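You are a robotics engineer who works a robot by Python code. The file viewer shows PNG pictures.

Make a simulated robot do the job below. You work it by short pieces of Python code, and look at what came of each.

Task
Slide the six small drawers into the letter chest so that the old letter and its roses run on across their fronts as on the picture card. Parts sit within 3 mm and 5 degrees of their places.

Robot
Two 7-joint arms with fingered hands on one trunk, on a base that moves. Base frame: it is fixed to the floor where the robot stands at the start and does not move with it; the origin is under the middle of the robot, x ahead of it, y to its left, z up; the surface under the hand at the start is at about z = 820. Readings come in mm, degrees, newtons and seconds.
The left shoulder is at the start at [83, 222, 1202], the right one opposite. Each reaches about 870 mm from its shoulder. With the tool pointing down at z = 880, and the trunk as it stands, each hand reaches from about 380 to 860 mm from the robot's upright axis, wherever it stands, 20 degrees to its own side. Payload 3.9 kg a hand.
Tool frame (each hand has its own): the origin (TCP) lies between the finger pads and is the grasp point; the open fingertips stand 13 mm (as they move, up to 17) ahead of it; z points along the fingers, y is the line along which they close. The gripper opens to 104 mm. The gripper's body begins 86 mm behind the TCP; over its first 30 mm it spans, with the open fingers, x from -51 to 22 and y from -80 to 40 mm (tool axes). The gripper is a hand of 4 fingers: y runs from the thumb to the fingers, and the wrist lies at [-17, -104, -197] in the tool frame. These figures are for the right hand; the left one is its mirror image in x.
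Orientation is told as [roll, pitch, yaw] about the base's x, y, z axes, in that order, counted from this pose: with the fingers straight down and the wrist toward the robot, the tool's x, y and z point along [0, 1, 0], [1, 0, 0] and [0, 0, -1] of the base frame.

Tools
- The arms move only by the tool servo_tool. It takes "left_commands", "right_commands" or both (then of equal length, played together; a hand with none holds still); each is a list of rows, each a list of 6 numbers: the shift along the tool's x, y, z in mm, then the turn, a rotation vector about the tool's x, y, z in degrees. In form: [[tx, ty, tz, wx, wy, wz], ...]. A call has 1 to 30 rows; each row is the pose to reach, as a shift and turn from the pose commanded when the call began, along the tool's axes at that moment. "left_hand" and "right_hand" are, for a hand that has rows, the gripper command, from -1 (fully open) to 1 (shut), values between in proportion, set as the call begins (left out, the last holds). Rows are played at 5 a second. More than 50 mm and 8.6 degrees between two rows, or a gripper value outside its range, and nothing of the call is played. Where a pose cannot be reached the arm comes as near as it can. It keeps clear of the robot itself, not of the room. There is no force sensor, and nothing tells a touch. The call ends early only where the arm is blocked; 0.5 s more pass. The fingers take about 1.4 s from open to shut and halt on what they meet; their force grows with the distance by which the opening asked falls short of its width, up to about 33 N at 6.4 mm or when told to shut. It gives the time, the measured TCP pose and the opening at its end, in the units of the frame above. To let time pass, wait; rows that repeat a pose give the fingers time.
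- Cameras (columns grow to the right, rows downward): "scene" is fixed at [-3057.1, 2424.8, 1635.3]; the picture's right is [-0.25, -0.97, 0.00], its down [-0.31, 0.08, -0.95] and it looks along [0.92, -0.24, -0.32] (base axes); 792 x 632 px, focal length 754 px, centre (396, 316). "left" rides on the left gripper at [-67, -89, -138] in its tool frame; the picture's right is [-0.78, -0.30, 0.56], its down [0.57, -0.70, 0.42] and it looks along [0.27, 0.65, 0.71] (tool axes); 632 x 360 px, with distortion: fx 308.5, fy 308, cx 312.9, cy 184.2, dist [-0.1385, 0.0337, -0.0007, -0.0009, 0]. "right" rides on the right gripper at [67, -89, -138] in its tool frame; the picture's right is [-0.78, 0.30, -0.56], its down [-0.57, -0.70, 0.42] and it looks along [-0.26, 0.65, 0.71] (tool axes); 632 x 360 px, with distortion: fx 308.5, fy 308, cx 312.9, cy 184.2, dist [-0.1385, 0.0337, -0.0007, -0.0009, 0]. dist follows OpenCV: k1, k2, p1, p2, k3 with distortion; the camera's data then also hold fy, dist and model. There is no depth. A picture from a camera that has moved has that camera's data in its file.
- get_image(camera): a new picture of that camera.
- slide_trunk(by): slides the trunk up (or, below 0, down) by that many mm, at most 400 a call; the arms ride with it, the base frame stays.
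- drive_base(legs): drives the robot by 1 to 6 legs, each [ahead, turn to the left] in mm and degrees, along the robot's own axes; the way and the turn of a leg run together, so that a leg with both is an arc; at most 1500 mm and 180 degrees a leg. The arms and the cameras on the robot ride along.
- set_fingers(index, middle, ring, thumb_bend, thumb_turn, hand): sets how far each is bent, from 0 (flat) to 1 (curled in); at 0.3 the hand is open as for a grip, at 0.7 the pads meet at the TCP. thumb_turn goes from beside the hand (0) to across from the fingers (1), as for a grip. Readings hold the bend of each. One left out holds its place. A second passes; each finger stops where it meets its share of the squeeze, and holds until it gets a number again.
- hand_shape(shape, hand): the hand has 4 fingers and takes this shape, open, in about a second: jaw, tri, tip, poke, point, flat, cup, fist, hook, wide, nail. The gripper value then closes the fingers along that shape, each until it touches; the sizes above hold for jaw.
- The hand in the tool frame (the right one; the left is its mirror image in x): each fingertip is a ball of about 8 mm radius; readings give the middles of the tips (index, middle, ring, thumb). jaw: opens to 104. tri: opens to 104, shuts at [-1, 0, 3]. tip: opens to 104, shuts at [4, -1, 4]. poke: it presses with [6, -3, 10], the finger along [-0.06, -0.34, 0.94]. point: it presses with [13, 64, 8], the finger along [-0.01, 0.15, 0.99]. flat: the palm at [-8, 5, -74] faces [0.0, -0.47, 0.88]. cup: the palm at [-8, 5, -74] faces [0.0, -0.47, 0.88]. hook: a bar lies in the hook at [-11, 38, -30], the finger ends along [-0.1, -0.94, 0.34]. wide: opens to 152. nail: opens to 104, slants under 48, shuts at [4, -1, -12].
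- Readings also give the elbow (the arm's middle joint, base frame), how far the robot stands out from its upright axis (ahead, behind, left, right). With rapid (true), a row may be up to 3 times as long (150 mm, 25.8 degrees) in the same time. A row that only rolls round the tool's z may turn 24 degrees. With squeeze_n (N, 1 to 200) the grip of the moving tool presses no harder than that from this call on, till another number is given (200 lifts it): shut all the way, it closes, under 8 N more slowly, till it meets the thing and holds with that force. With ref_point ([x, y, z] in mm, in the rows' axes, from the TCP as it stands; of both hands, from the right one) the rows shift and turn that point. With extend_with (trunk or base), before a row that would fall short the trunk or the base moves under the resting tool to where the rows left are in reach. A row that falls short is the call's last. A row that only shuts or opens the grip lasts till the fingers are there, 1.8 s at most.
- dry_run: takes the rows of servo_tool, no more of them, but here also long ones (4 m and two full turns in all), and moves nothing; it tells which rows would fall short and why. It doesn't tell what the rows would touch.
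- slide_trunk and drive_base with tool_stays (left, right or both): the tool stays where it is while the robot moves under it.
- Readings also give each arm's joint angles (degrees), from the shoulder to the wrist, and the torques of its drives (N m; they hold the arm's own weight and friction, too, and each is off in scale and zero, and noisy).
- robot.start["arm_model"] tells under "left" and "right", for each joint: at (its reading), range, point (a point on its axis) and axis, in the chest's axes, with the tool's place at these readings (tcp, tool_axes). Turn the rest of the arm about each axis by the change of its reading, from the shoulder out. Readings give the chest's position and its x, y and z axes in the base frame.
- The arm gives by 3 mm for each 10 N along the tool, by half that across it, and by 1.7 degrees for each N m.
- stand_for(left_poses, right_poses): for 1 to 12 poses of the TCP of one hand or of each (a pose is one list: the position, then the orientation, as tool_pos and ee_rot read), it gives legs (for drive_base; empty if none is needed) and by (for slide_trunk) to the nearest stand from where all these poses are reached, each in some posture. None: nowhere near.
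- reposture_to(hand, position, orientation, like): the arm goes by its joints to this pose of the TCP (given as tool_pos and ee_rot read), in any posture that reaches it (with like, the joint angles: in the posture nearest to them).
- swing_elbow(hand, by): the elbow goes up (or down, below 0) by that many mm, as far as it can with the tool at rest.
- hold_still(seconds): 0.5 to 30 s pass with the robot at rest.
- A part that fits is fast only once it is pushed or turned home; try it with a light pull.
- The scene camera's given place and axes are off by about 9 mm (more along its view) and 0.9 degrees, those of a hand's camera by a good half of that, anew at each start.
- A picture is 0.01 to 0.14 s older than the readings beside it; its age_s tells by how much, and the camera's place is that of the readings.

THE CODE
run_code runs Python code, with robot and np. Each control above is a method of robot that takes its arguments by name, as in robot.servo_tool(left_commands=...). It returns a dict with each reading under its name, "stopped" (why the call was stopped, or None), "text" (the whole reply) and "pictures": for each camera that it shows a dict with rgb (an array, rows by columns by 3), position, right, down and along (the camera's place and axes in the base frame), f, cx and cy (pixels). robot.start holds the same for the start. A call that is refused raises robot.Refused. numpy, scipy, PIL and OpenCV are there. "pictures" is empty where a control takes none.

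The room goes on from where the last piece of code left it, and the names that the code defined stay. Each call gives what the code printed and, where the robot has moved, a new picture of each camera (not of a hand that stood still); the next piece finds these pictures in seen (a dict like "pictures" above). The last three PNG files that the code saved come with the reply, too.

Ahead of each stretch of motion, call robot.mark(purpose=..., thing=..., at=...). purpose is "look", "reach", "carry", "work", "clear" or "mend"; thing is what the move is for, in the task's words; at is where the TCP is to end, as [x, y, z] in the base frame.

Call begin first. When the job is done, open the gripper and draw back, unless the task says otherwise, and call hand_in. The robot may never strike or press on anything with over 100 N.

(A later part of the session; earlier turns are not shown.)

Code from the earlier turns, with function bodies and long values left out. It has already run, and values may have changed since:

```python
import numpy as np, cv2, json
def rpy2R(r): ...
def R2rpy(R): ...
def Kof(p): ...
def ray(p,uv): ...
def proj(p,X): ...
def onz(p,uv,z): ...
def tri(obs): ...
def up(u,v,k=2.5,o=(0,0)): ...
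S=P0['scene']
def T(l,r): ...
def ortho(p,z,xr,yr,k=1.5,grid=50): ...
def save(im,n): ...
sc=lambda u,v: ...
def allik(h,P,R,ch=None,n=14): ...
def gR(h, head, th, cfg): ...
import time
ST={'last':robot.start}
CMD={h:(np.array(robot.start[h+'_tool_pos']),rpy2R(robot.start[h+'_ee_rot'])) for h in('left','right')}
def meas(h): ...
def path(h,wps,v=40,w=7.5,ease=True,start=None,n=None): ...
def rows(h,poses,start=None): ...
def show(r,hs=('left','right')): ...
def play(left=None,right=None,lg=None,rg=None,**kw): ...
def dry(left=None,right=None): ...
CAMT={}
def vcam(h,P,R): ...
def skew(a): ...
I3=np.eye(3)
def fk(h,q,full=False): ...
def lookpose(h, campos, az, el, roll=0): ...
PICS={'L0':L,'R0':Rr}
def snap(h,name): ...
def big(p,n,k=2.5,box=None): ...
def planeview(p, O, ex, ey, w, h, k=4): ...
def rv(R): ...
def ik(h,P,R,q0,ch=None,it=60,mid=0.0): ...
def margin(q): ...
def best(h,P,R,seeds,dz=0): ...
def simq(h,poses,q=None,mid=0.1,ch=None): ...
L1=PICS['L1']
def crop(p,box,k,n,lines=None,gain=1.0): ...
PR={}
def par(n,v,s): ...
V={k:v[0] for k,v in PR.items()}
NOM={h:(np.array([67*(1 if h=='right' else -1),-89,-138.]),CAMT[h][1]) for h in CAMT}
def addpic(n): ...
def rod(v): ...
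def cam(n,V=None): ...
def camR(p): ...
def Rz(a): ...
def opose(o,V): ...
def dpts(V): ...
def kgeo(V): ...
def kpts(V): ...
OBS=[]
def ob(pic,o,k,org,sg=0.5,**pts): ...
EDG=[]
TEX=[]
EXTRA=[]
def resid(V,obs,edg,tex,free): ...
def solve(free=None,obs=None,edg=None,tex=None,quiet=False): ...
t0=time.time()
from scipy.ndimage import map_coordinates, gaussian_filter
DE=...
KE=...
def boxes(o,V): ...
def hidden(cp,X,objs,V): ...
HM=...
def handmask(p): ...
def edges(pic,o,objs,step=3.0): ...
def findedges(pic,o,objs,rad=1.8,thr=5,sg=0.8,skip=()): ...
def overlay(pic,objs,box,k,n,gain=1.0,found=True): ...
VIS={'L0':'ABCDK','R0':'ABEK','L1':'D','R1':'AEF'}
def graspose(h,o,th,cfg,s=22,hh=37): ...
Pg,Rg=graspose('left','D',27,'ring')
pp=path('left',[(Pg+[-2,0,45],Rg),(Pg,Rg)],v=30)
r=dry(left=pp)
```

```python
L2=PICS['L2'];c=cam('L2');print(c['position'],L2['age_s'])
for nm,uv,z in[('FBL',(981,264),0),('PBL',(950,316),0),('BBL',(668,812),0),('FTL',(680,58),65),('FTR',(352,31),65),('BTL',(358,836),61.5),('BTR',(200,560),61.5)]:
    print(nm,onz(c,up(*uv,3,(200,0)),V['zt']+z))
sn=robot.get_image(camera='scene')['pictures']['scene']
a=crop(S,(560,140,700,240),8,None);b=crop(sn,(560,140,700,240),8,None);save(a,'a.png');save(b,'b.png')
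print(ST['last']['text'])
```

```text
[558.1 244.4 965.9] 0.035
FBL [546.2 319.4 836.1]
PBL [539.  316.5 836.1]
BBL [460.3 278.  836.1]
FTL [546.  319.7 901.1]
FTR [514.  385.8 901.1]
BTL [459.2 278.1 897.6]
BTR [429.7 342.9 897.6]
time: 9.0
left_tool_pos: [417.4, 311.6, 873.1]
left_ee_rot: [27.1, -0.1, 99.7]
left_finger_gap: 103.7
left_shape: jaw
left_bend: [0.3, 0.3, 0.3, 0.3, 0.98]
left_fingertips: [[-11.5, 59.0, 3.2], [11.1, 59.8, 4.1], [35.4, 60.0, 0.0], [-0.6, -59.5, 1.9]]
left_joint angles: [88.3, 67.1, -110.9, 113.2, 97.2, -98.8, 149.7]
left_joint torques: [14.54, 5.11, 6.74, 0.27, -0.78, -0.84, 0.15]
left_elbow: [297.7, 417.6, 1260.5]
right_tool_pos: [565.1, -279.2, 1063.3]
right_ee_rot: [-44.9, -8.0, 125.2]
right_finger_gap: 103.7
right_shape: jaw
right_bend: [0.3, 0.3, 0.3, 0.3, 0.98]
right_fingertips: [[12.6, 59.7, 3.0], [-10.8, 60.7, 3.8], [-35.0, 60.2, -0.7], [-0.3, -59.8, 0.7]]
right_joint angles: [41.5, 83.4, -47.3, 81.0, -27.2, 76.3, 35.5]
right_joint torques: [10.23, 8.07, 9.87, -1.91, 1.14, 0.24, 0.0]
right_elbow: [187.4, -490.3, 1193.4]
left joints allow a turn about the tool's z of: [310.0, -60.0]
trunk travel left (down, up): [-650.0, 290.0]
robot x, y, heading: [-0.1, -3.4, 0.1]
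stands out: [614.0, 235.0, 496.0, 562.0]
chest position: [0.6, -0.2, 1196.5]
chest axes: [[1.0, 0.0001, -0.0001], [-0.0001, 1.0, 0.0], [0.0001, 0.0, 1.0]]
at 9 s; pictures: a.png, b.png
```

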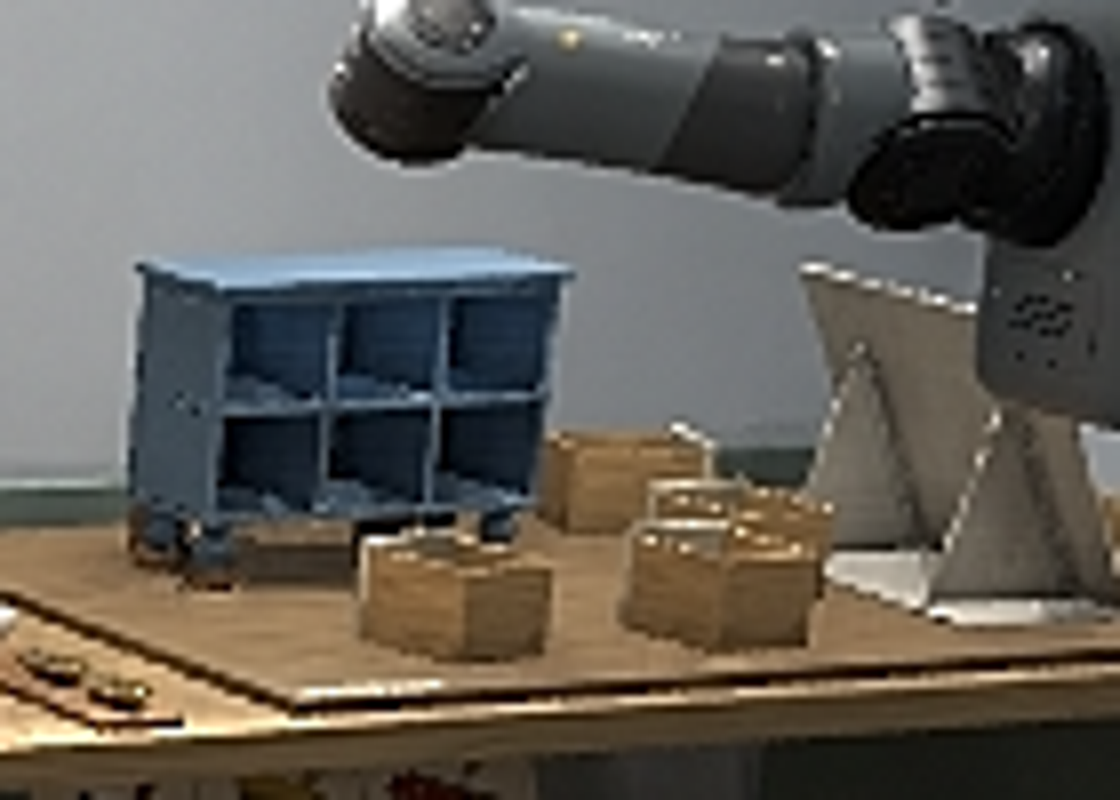

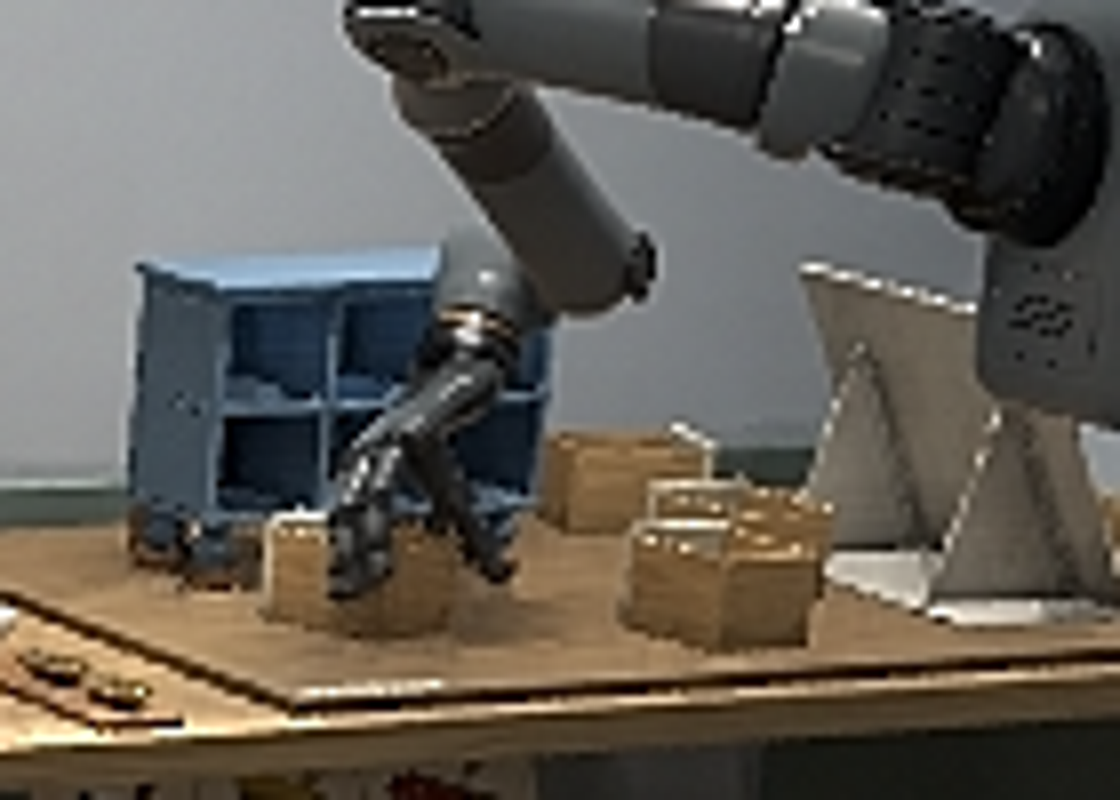

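```python
c=cam('L2');Pt,Rt=L2['tcp'],L2['R']
ct=Rt.T@(c['position']-Pt);print('cam in tool',ct)
def tray(uv): return Rt.T@ray(c,uv)
def onx(uv,x): d=tray(uv);return ct+d*(x-ct[0])/d[0]
inner=[(480,452),(545,470),(600,510),(660,590),(692,642),(735,672),(756,730),(800,765),(835,775),(860,828),(890,865)]
outer=[(390,660),(470,730),(555,785),(570,820),(625,832),(660,825),(715,865),(735,895)]
for nm,l in(('inner',inner),('outer',outer)):
    for u in l: print(nm,u,onx(up(*u),0),onx(up(*u),-10))
for u in [(555,390),(610,410),(660,420),(700,432),(730,445),(762,420),(730,372),(670,335),(560,295)]: print('index',u,onx(up(*u),-12))
print((proj(c,np.array(ST['last']['left_fingertips'])@Rt.T+Pt)+.5)*2.5-.5)
crop(PICS['R1b'],(310,40,480,160),8,'a.png',gain=1.6)
crop(L1,(100,80,380,360),4,'b.png',gain=1.5)
```

```text
cam in tool [ -71.   -89.8 -140.8]
inner (480, 452) [  0.    6.9 -78.9] [-10.   -6.7 -87.6]
inner (545, 470) [  0.   11.3 -64.1] [-10.   -2.9 -74.9]
inner (600, 510) [  0.    8.3 -50.7] [-10.   -5.5 -63.4]
inner (660, 590) [  0.   -5.8 -37.7] [-10.  -17.6 -52.2]
inner (692, 642) [  0.  -15.8 -31.6] [-10.  -26.2 -47. ]
inner (735, 672) [  0.  -19.3 -19.6] [-10.  -29.2 -36.6]
inner (756, 730) [  0.  -31.9 -18.5] [-10.  -40.  -35.7]
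inner (800, 765) [  0.  -37.4  -6.2] [-10.  -44.8 -25.1]
inner (835, 775) [  0.  -38.    7.3] [-10.  -45.3 -13.6]
inner (860, 828) [  0.  -49.5   9.8] [-10.  -55.2 -11.4]
inner (890, 865) [  0.  -57.2  17.1] [-10.  -61.8  -5.1]
outer (390, 660) [  0.  -37.4 -94.7] [ -10.   -44.8 -101.2]
outer (470, 730) [  0.  -44.1 -83.9] [-10.  -50.5 -91.9]
outer (555, 785) [  0.  -49.4 -71.3] [-10.  -55.1 -81.1]
outer (570, 820) [  0.  -53.8 -69.7] [-10.  -58.9 -79.7]
outer (625, 832) [  0.  -54.7 -60. ] [-10.  -59.6 -71.4]
outer (660, 825) [  0.  -53.1 -52.5] [-10.  -58.2 -64.9]
outer (715, 865) [  0.  -58.5 -42. ] [-10.  -62.9 -55.9]
outer (735, 895) [  0.  -63.  -39.1] [-10.  -66.7 -53.4]
index (555, 390) [-12.   17.1 -71.8]
index (610, 410) [-12.   22.2 -56.9]
index (660, 420) [-12.   31.  -39.7]
index (700, 432) [-12.   37.9 -23.4]
index (730, 445) [-12.   42.   -9.8]
index (762, 420) [-12.   70.9  18.7]
index (730, 372) [-12.   86.6   9.3]
index (670, 335) [-12.   78.1 -21.6]
index (560, 295) [-12.   53.5 -65.4]
[[741.  424.2]
 [682.5 469.6]
 [612.5 510.3]
 [861.4 874. ]]
at 9 s; pictures: a.png, b.png
```

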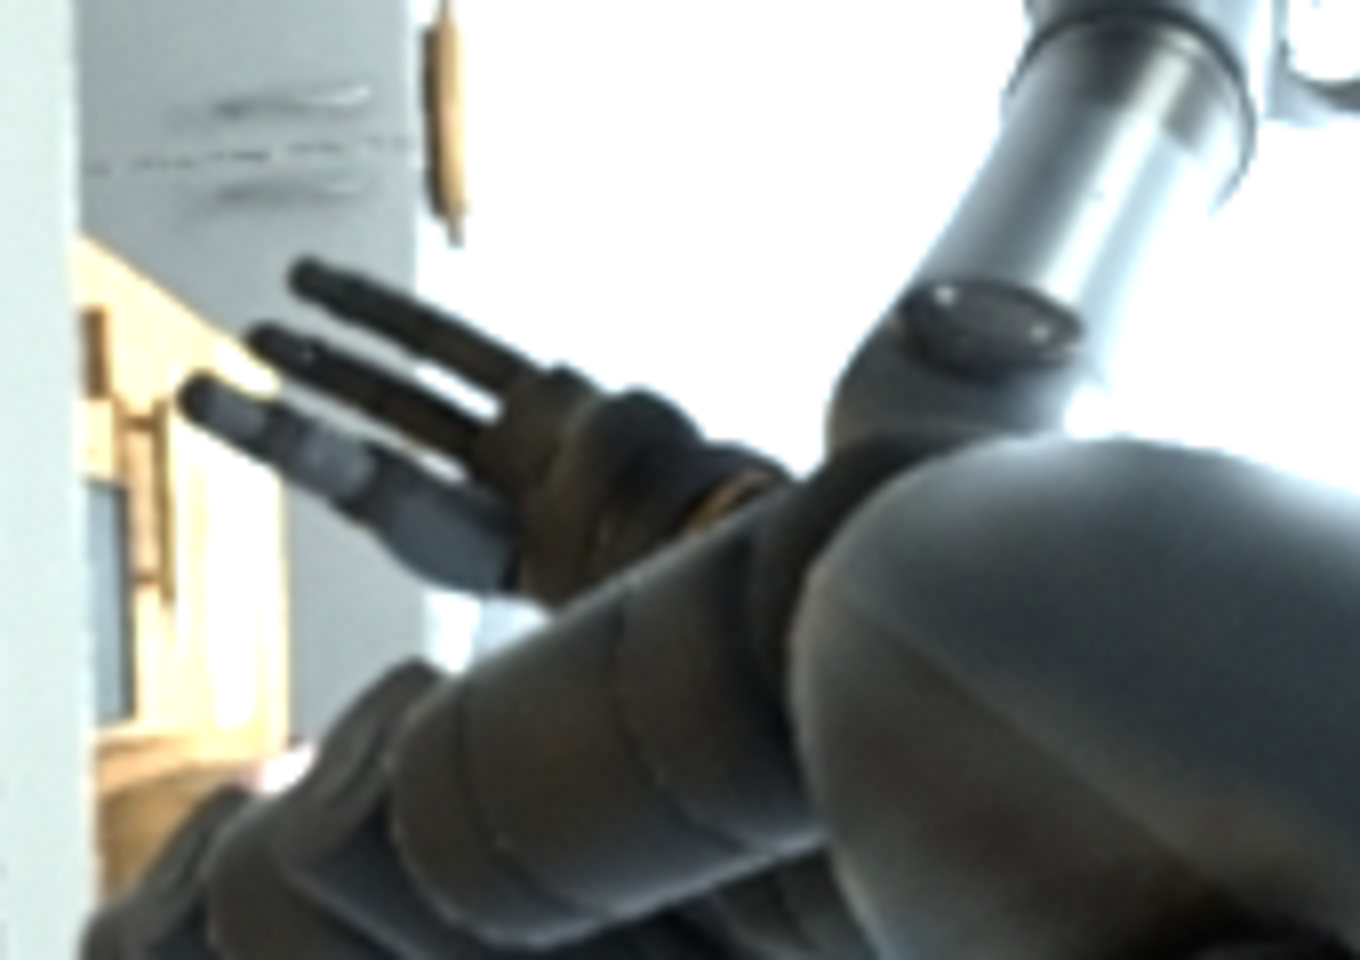

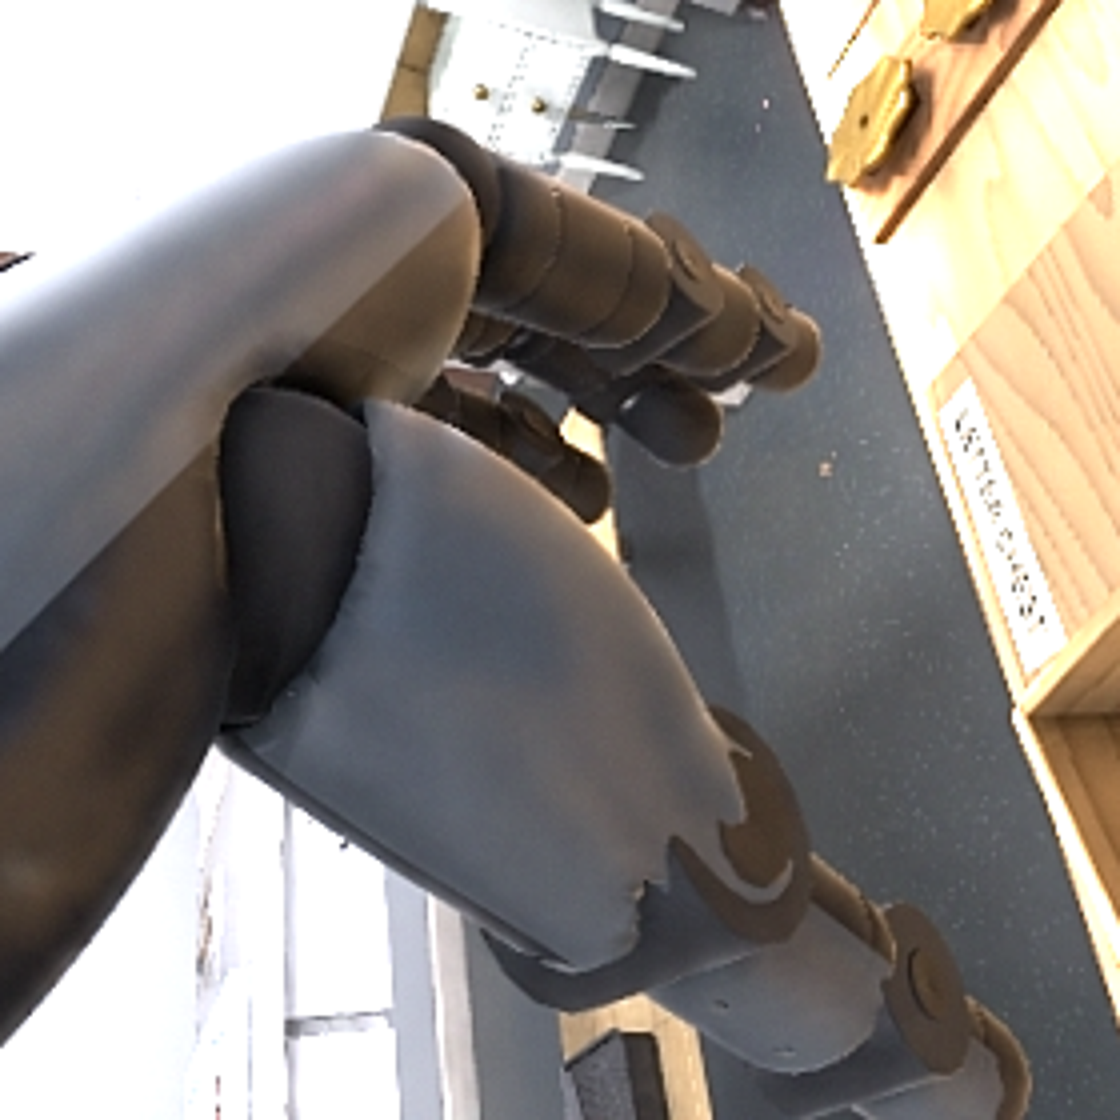

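```python
def newobj(o,x,y,a,z=None,p=0,r=0):
    for k,v,s_ in(('x',x,30),('y',y,30),('a',a,15))+((('z',z,30),('p',p,15),('r',r,15)) if z is not None else ()): par(o+k,v,s_);V[o+k]=float(v)
newobj('D2',530,353,205.5)
ob('L2','D2',3,(200,0),sg=1.5,FBL=(981,264),PBL=(950,316),FTL=(680,58),FTR=(352,31),PTL=(651,138),PTR=(335,77),STL=(675,153),BTL=(358,836),ITR=(209,558))
VIS['L2']=['D2']
solve(free=['D2x','D2y','D2a'],edg=[])
# C: restart from a better guess
V['Ca']=182.
for it in range(3):
    EDG[:]=[e for pic,os_ in VIS.items() for o in os_ if o!='C' for e in findedges(pic,o,os_,rad=2.5 if it==0 else 1.8,skip=[('BTL','BBL'),('BTR','BBR')] if pic=='L2' else ())]
    solve(quiet=it<2)
overlay('L2',['D2'],(270,0,560,300),4,'a.png')
def slotpose(r,c,gap=0,dz=0,V_=None):
    # pose of a drawer's front-bottom-centre with its front face `gap` mm before the chest face
    U=V_ or V;P,R=opose('K',U);ow,oh,ys,zs=kgeo(U);return P+R@np.array([-gap,ys[c],zs[r]+dz]),R
for th in(15,22):
    Pg,Rg=graspose('left','D2',th,'index',24,56)
    Pd,Rd=slotpose(1,0,115,3);Rs=gR('left',V['Ka'],th,'index');Ps=Pd+Rd@np.array([24,0,56])
    cur=CMD['left']
    w=[(cur[0]+[-3,0,70],cur[1]),(np.array([450,335,1000]),rpy2R([0,0,20])),(Pg+[0,0,80],Rg),(Pg,Rg),(Pg+[-10,0,50],Rg),((Pg+Ps)/2+[-30,0,45],gR('left',283,th,'index')),(Ps,Rs),(Ps+[70,2,0],Rs),(Ps+[10,-60,-25],Rs),(Ps+[62,-58,-25],Rs)]
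    print(th,Pg,Ps);dry(left=w)
```

```text
rms 0.69 161
D2x=530.10(0.2) D2y=353.67(0.3) D2a=205.30(0.3)
rms 0.39 3324
leftt0=0.75(1.3) leftr0=-0.20(0.1) leftt1=-2.20(0.9) leftr1=0.33(0.1) leftt2=-4.16(1.2) leftr2=0.11(0.1) rightt0=1.54(1.5) rightr0=-0.10(0.1) rightt1=0.88(1.0) rightr1=-0.37(0.1) rightt2=1.83(1.6) rightr2=0.12(0.1) zt=836.02(1.4) Wf=75.99(0.2) Hf=65.52(0.3) Tf=7.91(0.1) Wb=75.72(0.2) Hb=61.67(0.3) Lb=99.93(0.3) t=4.62(0.1) tb=3.46(1.4) cW=259.35(0.7) cD=105.68(0.7) ov=4.67(0.4) ovb=0.64(0.8) ovs=7.44(0.4) cz0=44.54(1.2) czT=206.44(0.8) tT=6.43(0.9) ts=7.05(0.4) td=7.07(0.3) th=1.39(0.9) tB=1.80(1.1) Ax=731.45(0.7) Ay=-91.03(0.9) Aa=76.11(0.2) Bx=566.93(0.5) By=18.07(0.6) Ba=185.03(0.3) Cx=428.71(9.7) Cy=129.74(1.8) Ca=184.55(14.6) Dx=439.88(0.8) Dy=314.13(0.6) Da=189.61(0.2) Ex=654.13(0.8) Ey=-257.93(1.1) Ea=0.02(0.3) Fx=478.09(0.9) Fy=-265.03(1.0) Fa=180.25(0.2) Kx=599.11(0.7) Ky=245.69(0.5) Ka=1.93(0.2) D2x=529.82(1.1) D2y=354.67(0.9) D2a=205.40(0.2)
15 [508.1 344.4 892. ] [505.3 326.7 941.4]
left hand would fall short: row 2, 3 (row 2: joint 3, 4 at its end (1 is at the shoulder); short by 21.0 mm and 25.0 degrees; another posture of the arm reaches the last pose; with extend_with the robot looks for a place from which the rows are in reach)
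left fingertips at the last pose, as now bent (base frame): [[578.0, 329.0, 917.0], [556.0, 329.0, 910.0], [531.0, 328.0, 908.0], [569.0, 209.0, 916.0]]
22 [508.1 344.4 892. ] [505.3 326.7 941.4]
left hand would fall short: row 2, 3 (row 2: joint 3, 4 at its end (1 is at the shoulder); short by 21.0 mm and 25.0 degrees; another posture of the arm reaches the last pose; with extend_with the robot looks for a place from which the rows are in reach)
left fingertips at the last pose, as now bent (base frame): [[577.0, 329.0, 919.0], [556.0, 329.0, 909.0], [533.0, 328.0, 904.0], [569.0, 209.0, 916.0]]
at 9 s; pictures: scene, a.png
```

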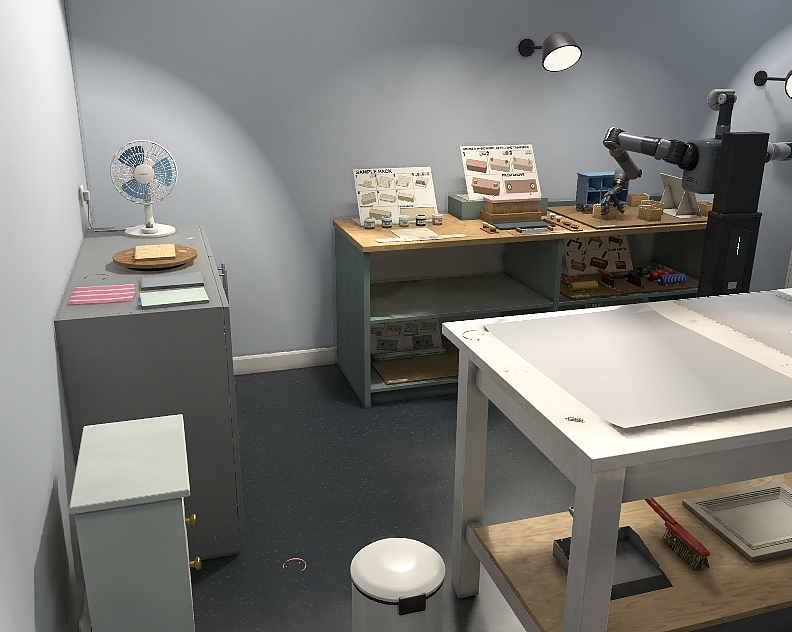

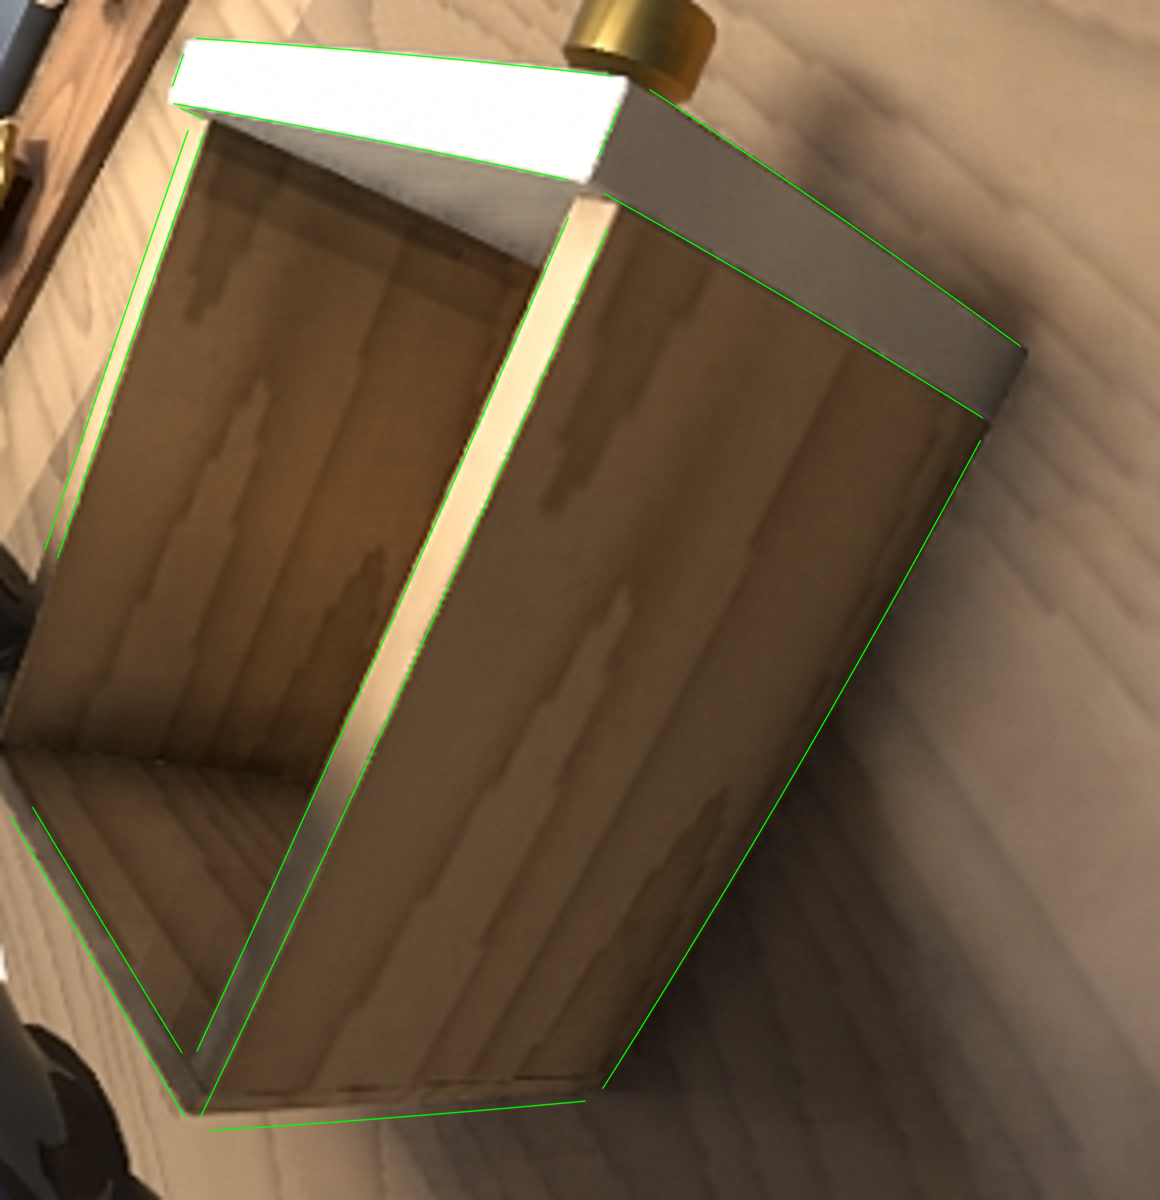

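```python
th=18
Pg,Rg=graspose('left','D2',th,'index',24,56)
Pd,Rd=slotpose(1,0,115,3);Rs=gR('left',V['Ka'],th,'index');Ps=Pd+Rd@np.array([24,0,56])
cur=CMD['left'];Ph=Pg+[0,0,65]
w=[(cur[0]+[-2,0,45],cur[1]),(np.array([450,330,952]),rpy2R([18,3,65])),(np.array([505,345,958]),rpy2R([3,3,10])),(Ph,Rg)]
pp=path('left',w,v=35,w=8);print(len(pp))
dry(left=pp)
rest=[(Pg,Rg),(Pg+[-10,0,45],Rg),(np.array([495,335,945]),gR('left',245,th,'index')),(np.array([495,330,945]),gR('left',283,th,'index')),(np.array([497,328,943]),gR('left',322,th,'index')),(Ps,Rs),(Ps+[70,2,0],Rs),(Ps+[10,-60,-25],Rs),(Ps+[62,-58,-25],Rs)]
dry(left=pp[1::2]+[pp[-1]]+rest)
for (p_,r_),(q,ep,er) in list(zip(pp+rest,simq('left',pp+rest)))[::2]: print(p_.round(),(p_+r_@NOM['left'][0]).round(),q.round(),round(ep,1))
```

```text
24
every row is in reach
left fingertips at the last pose, as now bent (base frame): [[522.0, 286.0, 958.0], [542.0, 295.0, 950.0], [564.0, 305.0, 947.0], [482.0, 399.0, 957.0]]
every row is in reach
left fingertips at the last pose, as now bent (base frame): [[577.0, 329.0, 918.0], [556.0, 329.0, 910.0], [532.0, 328.0, 906.0], [569.0, 209.0, 916.0]]
[417. 310. 890.] [553. 243. 983.] [  92.   68. -112.  115.   99. -100.  149.] 0.0
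[425. 316. 939.] [ 545.  230. 1038.] [ 100.   74. -114.  122.   96. -101.  143.] 0.0
[441. 326. 949.] [ 527.  216. 1058.] [ 101.   79. -115.  128.   82.  -97.  132.] 0.0
[455. 332. 953.] [ 502.  208. 1071.] [  97.   86. -113.  134.   68.  -92.  121.] 0.0
[472. 337. 955.] [ 478.  212. 1080.] [  91.   93. -109.  137.   55.  -83.  108.] 0.0
[492. 342. 957.] [ 460.  227. 1089.] [  85.  100. -105.  137.   47.  -69.   94.] 0.0
[504. 345. 958.] [ 441.  252. 1096.] [  80.  105. -102.  135.   47.  -52.   78.] 0.0
[506. 345. 958.] [ 423.  283. 1102.] [ 78. 108. -99. 132.  59. -38.  55.] 0.0
[507. 345. 958.] [ 415.  317. 1107.] [ 78. 108. -96. 126.  88. -33.  21.] 0.0
[508. 345. 958.] [ 419.  353. 1111.] [ 78. 103. -92. 116. 118. -39. -16.] 0.0
[508. 345. 958.] [ 431.  386. 1112.] [ 74.  97. -86. 103. 136. -52. -41.] 0.0
[508. 344. 957.] [ 448.  412. 1110.] [ 69.  90. -78.  92. 141. -66. -54.] 0.0
[508. 344. 892.] [ 451.  416. 1044.] [ 59.  84. -74.  87. 139. -64. -60.] 0.0
[495 335 945] [ 405.  354. 1097.] [ 57. 106. -74. 118. 126. -32. -14.] 0.0
[497 328 943] [ 459.  245. 1095.] [ 50. 103. -79. 140.  30. -63. 134.] 0.0
[575. 329. 941.] [ 599.  240. 1093.] [  58.   73.  -72.  117.   48. -100.  156.] 0.0
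[567. 269. 916.] [ 591.  180. 1068.] [  57.   63.  -72.  116.   45. -106.  162.] 0.0
at 9 s; pictures: scene
```

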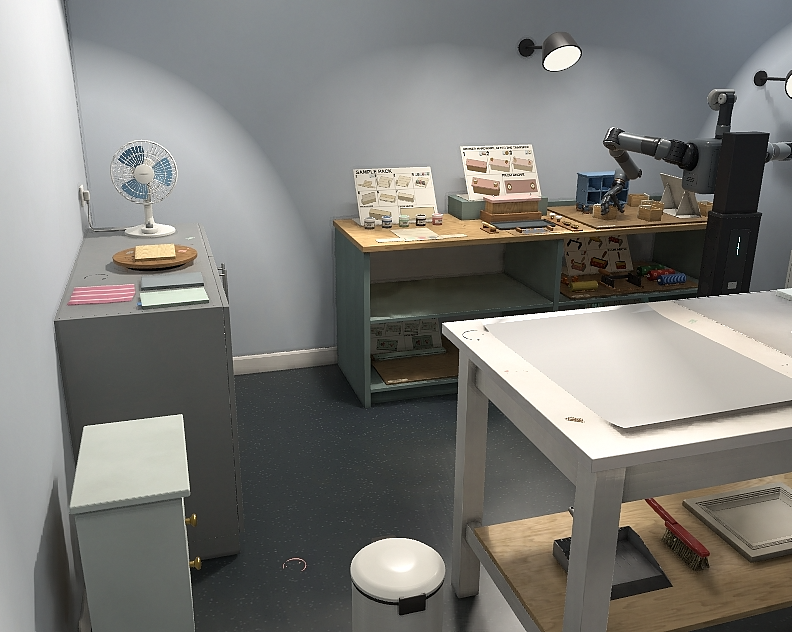

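```python
robot.mark(purpose='mend',thing='bottom left drawer',at=[float(x) for x in Ph])
play(left=pp)
r=robot.hand_shape(shape='tri',hand='left');ST['last']=r;print(r['left_fingertips'],r['left_bend'],r['left_finger_gap'])
p=snap('left','L3');addpic('L3');overlay('L3',['D2','K','C'],(0,0,632,360),2,'a.png');
```

```text
t 14.2 stopped None
  left [508.0, 344.5, 957.6] [-18.1, -0.2, -64.9] gap 102.6 q [89.7, 87.3, -105.1, 88.1, 151.8, -65.1, -63.8] elb [215.1, 466.4, 1285.3] err [-0.1  0.1  0.6]
[[-12.2, 55.6, 3.7], [11.1, 59.8, 4.1], [30.1, -7.1, -51.7], [-0.6, -59.5, 1.9]] [0.33, 0.3, 0.93, 0.3, 0.98] 102.7
at 15 s; pictures: scene, left, a.png
```

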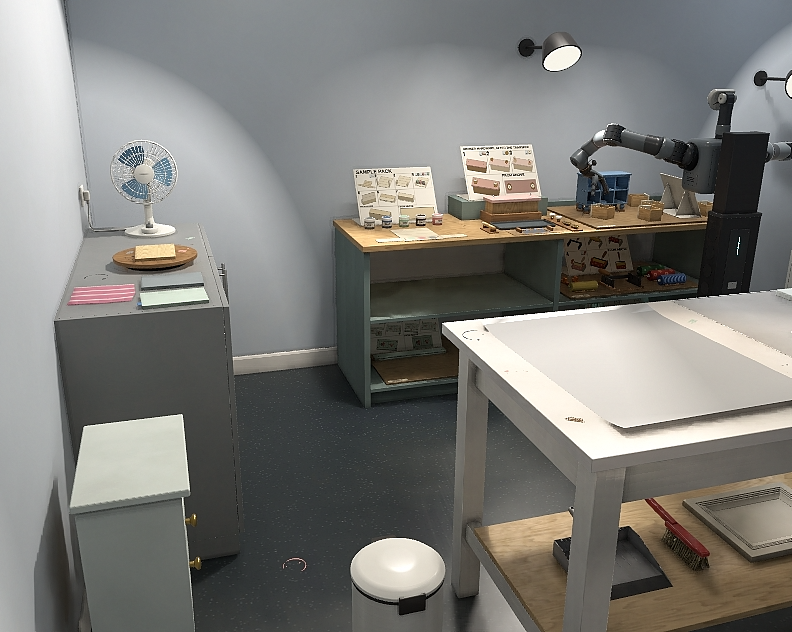

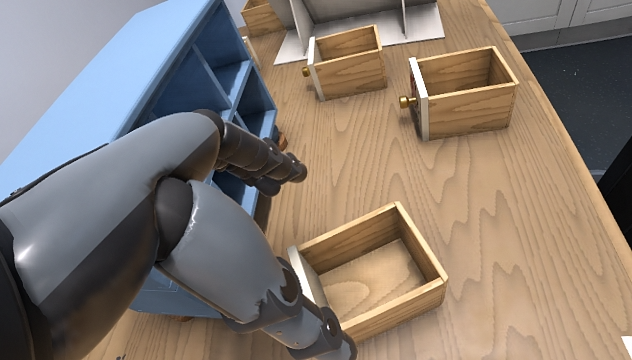

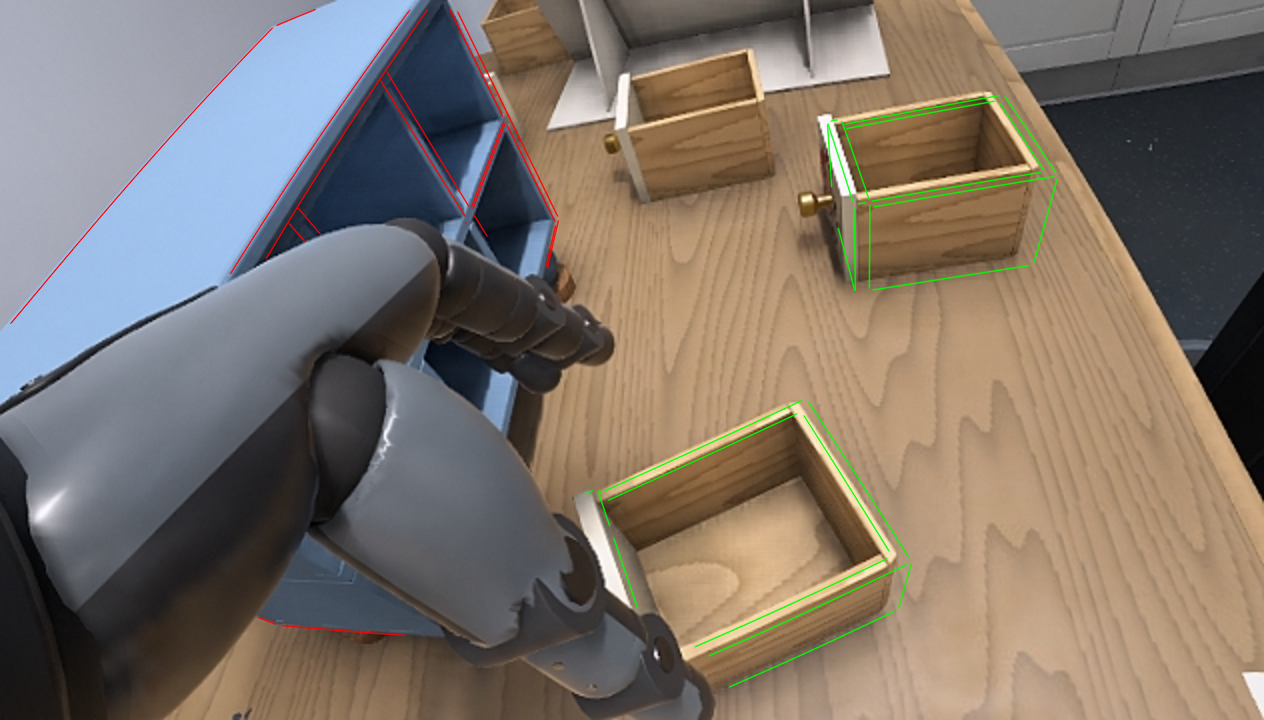

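```python
L3=PICS['L3']
crop(L3,(280,190,460,360),6,'a.png');crop(L3,(290,15,530,150),6,'b.png');crop(L3,(110,0,300,240),5,'c.png',gain=1.3);
```

```text
at 15 s; pictures: a.png, b.png, c.png
```

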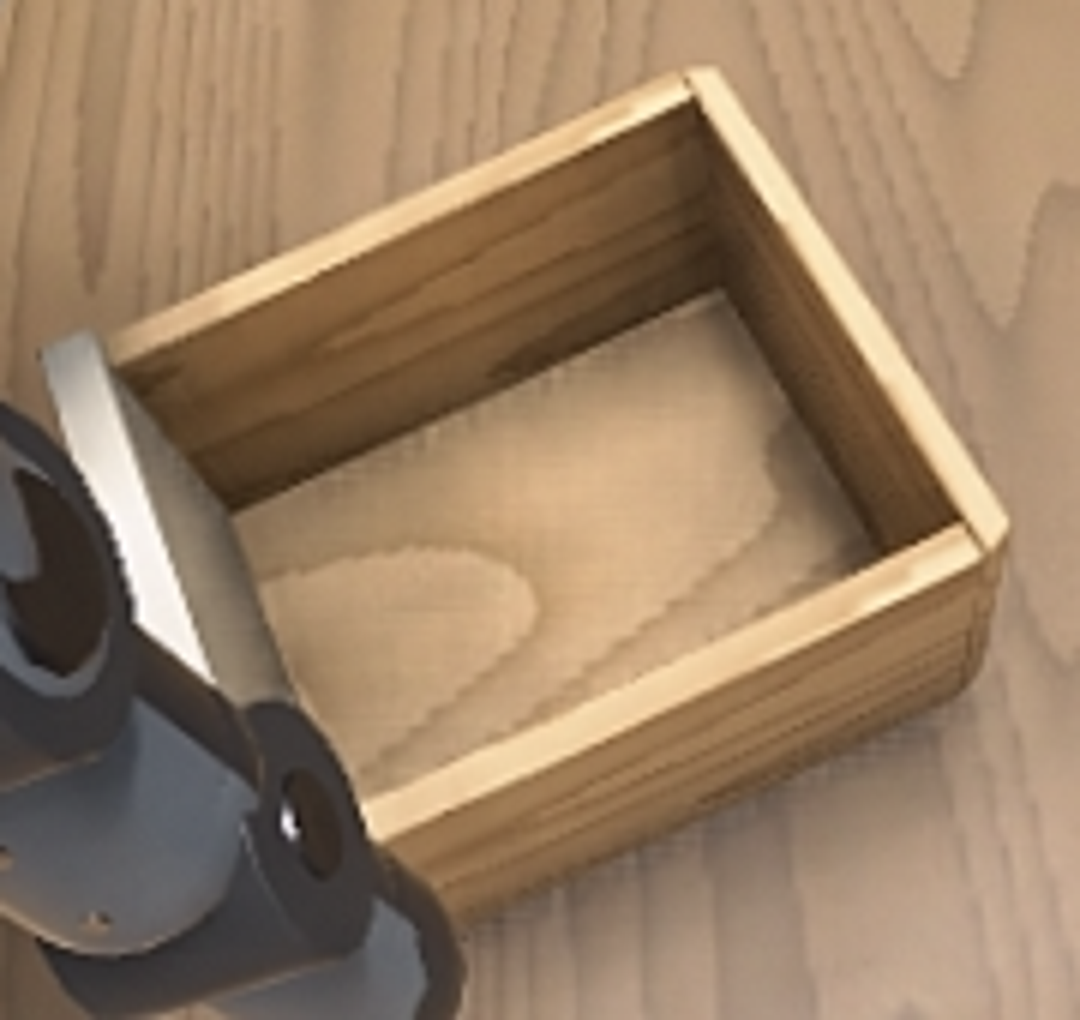

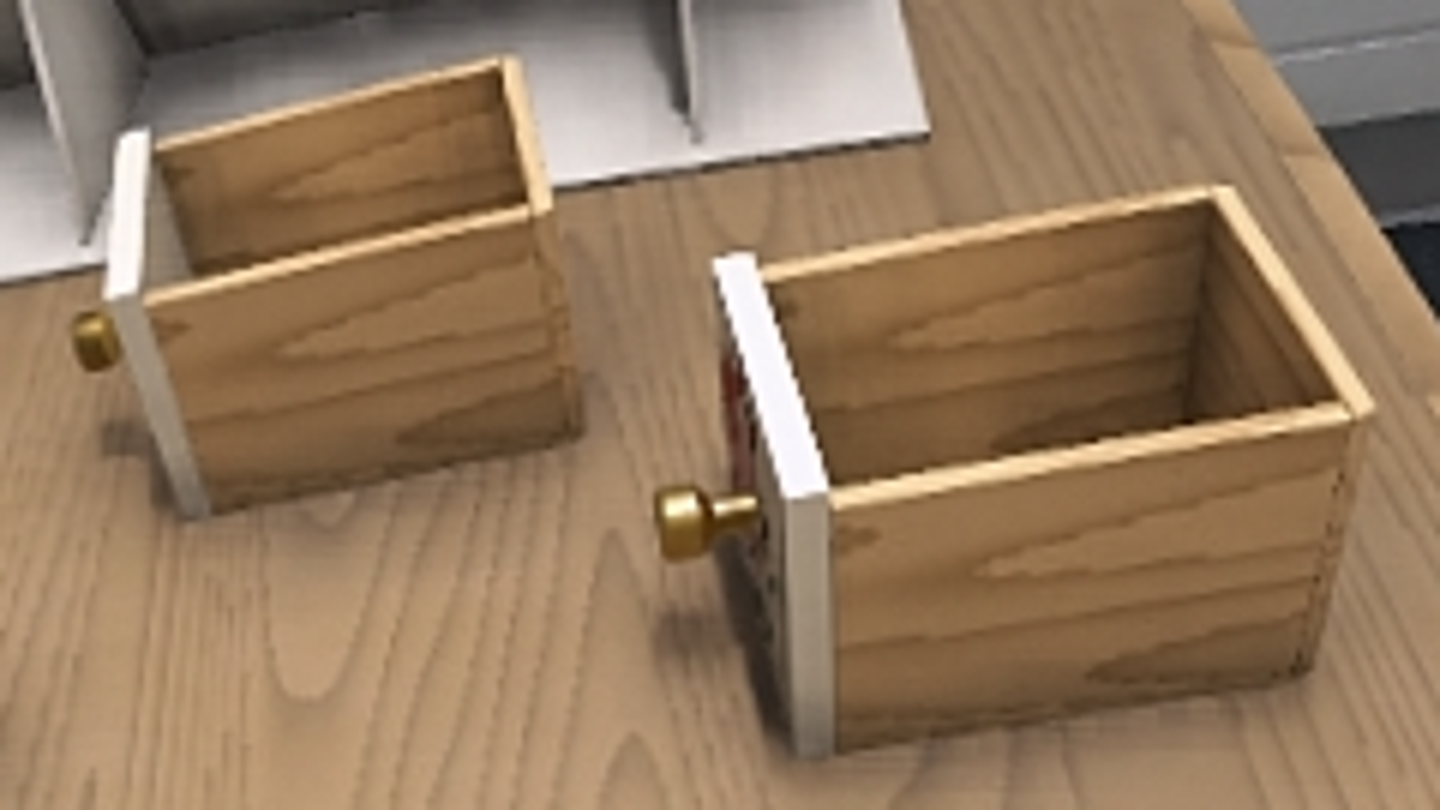

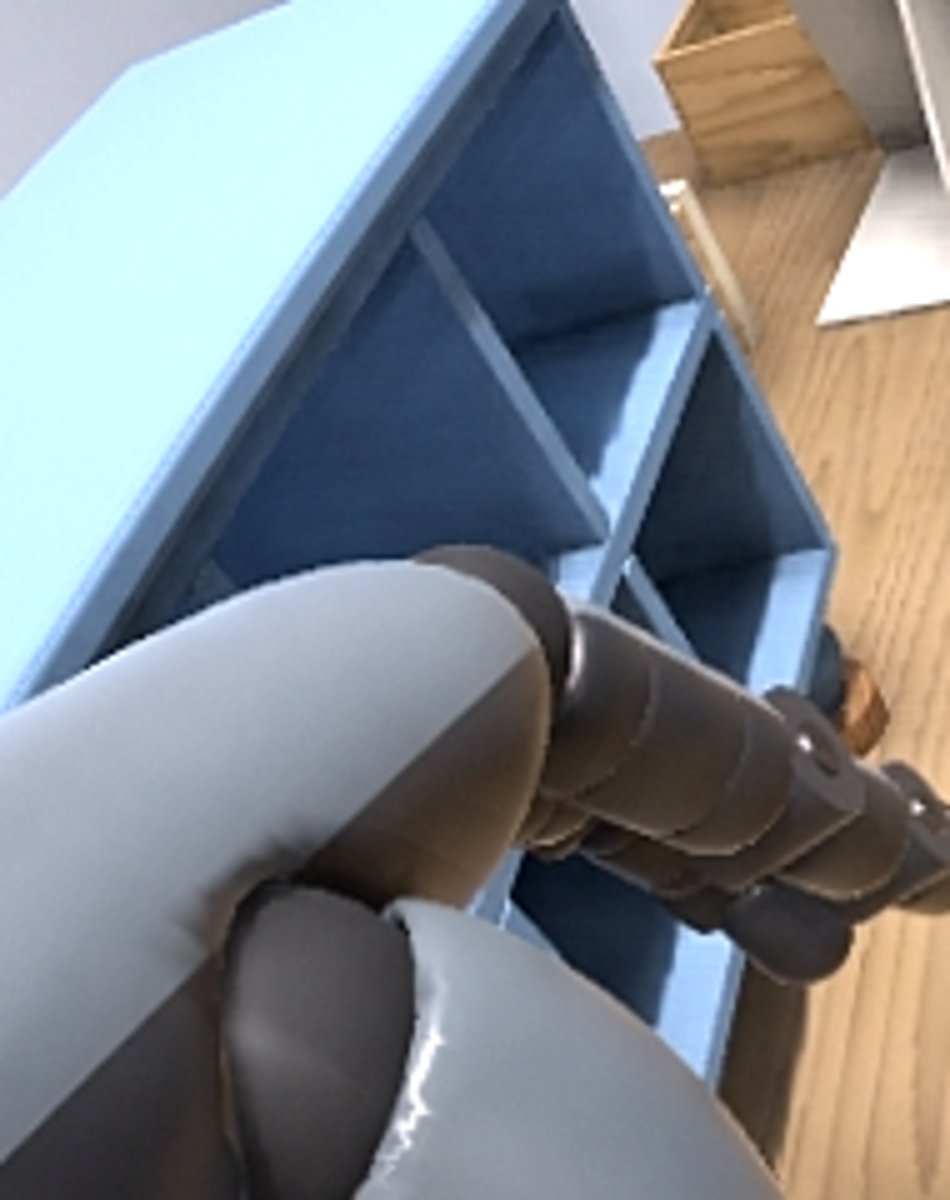

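```python
for n,v,s_ in[('ch',2,1.5),('tR',7,3)]: par(n,v,s_);V[n]=v
V['th']=7;V['tB']=7;V['cz0']=39;par('th',7,1);par('tB',7,1.5)
def dpts(V):
    d={}
    for s,sg in(('L',1),('R',-1)):
        f=sg*V['Wf']/2;b=sg*V['Wb']/2;i=b-sg*V['t'];e=b-sg*V['ch']
        d['FT'+s]=(0,f,V['Hf']);d['FB'+s]=(0,f,0);d['PT'+s]=(V['Tf'],f,V['Hf']);d['PB'+s]=(V['Tf'],f,0)
        d['BT'+s]=(V['Lb'],e,V['Hb']);d['BB'+s]=(V['Lb'],e,0);d['IT'+s]=(V['Lb']-V['t'],i,V['Hb']);d['IB'+s]=(V['Lb']-V['t'],i,V['tb'])
        d['CT'+s]=(V['Lb']-V['t'],b,V['Hb']);d['CB'+s]=(V['Lb']-V['t'],b,0)
        d['ST'+s]=(V['Tf'],b,V['Hb']);d['SB'+s]=(V['Tf'],b,0);d['JT'+s]=(V['Tf'],i,V['Hb']);d['JB'+s]=(V['Tf'],i,V['tb'])
    return d
DE=[('FTL','FTR'),('PTL','PTR'),('FBL','FBR'),('BTL','BTR'),('ITL','ITR'),('BBL','BBR'),('IBL','IBR'),('JBL','JBR')]
for s in 'LR': DE+=[('FT'+s,'FB'+s),('PT'+s,'PB'+s),('ST'+s,'CT'+s),('JT'+s,'IT'+s),('SB'+s,'CB'+s),('FT'+s,'PT'+s),('JB'+s,'IB'+s)]
def kgeo(V):
    ow=(V['cW']-2*V['ts']-2*V['td'])/3;z0=V['cz0']+V['tB'];z1=V['czT']-V['tT']-V['tR'];oh=(z1-z0-V['th'])/2
    return ow,oh,[ow+V['td'],0,-ow-V['td']],[z0+oh+V['th'],z0]
_boxes=boxes
def boxes(o,V):
    b=_boxes(o,V)
    if o=='K': b.append(((0,-V['cW']/2,V['czT']-V['tT']-V['tR']),(V['cD'],V['cW']/2,V['czT'])))
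    return b
OBS[:]=[o for o in OBS if not(o[2][:2] in('BT','BB') and o[1]!='K' and o[0] in('L1','L2'))]
ob('L3','D2',6,(280,190),sg=.7,FTL=(38,355),PTL=(93,329),ITL=(699,98),IBL=(724,286),JBL=(233,515),ITR=(960,522),CTL=(682,71),CTR=(986,553),BTL=(718,67),BTR=(1007,522))
ob('L3','B',6,(290,15),sg=.7,FTL=(121,133),PTL=(149,128),FTR=(104,300),PTR=(138,295),FBR=(181,520),PBR=(211,514),CTR=(533,216),BTR=(552,208),BTL=(520,57),BBR=(583,433))
ob('L3','C',6,(290,15),sg=.7,FTL=(712,260),PTL=(754,252),FTR=(783,499),PTR=(829,491),FBR=(795,760),PBR=(835,755),CTR=(1350,420),BTR=(1374,411),BTL=(1229,186),BBR=(1312,668))
ob('L3','K',5,(110,0),sg=.7,TBR=(130,68),_02BR=(696,299),_02TR=(556,12),_02BL=(607,530),_02TL=(424,219),_01TR=(410,230),_12TR=(714,331),_12BR=(826,548),_12TL=(633,556),_11TR=(622,570))
solve(edg=[],quiet=True)
VIS['L3']=['D2','B','C','K']
def refit(n=3,rad=1.6):
    for it in range(n):
        EDG[:]=[e for pic,os_ in VIS.items() for o in os_ for e in findedges(pic,o,os_,rad=rad)]
        sd=solve(quiet=it<n-1)
    ow,oh,ys,zs=kgeo(V);print('opening',ow,oh,'floors',np.array(zs)+V['zt'])
refit()
overlay('L3',VIS['L3'],(100,0,560,360),3,'a.png',gain=1.2);overlay('L0','ABCDK',(325,10,632,360),3,'b.png');
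```

```text
rms 0.32 4794
leftt0=2.58(1.0) leftr0=-0.13(0.1) leftt1=-2.05(0.6) leftr1=0.26(0.1) leftt2=-4.52(1.0) leftr2=0.11(0.1) rightt0=1.17(1.3) rightr0=0.06(0.1) rightt1=2.40(0.9) rightr1=-0.38(0.1) rightt2=2.29(1.2) rightr2=0.19(0.1) zt=835.20(1.2) Wf=75.92(0.2) Hf=65.33(0.2) Tf=7.81(0.1) Wb=75.81(0.2) Hb=61.51(0.2) Lb=99.81(0.2) t=4.73(0.1) tb=3.25(0.3) cW=259.04(0.5) cD=105.52(0.7) ov=5.88(0.3) ovb=-0.08(0.8) ovs=7.58(0.3) cz0=44.99(0.7) czT=207.80(0.5) tT=5.64(0.3) ts=6.77(0.3) td=6.77(0.3) th=5.58(0.4) tB=5.33(0.6) Ax=732.19(0.6) Ay=-91.14(0.8) Aa=76.10(0.2) Bx=567.48(0.5) By=17.78(0.5) Ba=184.85(0.2) Cx=431.43(0.4) Cy=120.43(0.4) Ca=184.35(0.2) Dx=440.51(0.5) Dy=313.62(0.4) Da=189.77(0.2) Ex=655.20(0.7) Ey=-258.04(0.9) Ea=1.08(0.2) Fx=478.80(0.7) Fy=-265.11(0.9) Fa=180.30(0.2) Kx=599.69(0.5) Ky=245.13(0.4) Ka=1.89(0.1) D2x=530.98(0.6) D2y=353.91(0.3) D2a=205.59(0.1) ch=2.21(0.3) tR=9.59(0.3)
opening 77.3180094484972 68.33853372814332 floors [959.4 885.5]
at 15 s; pictures: a.png, b.png
```

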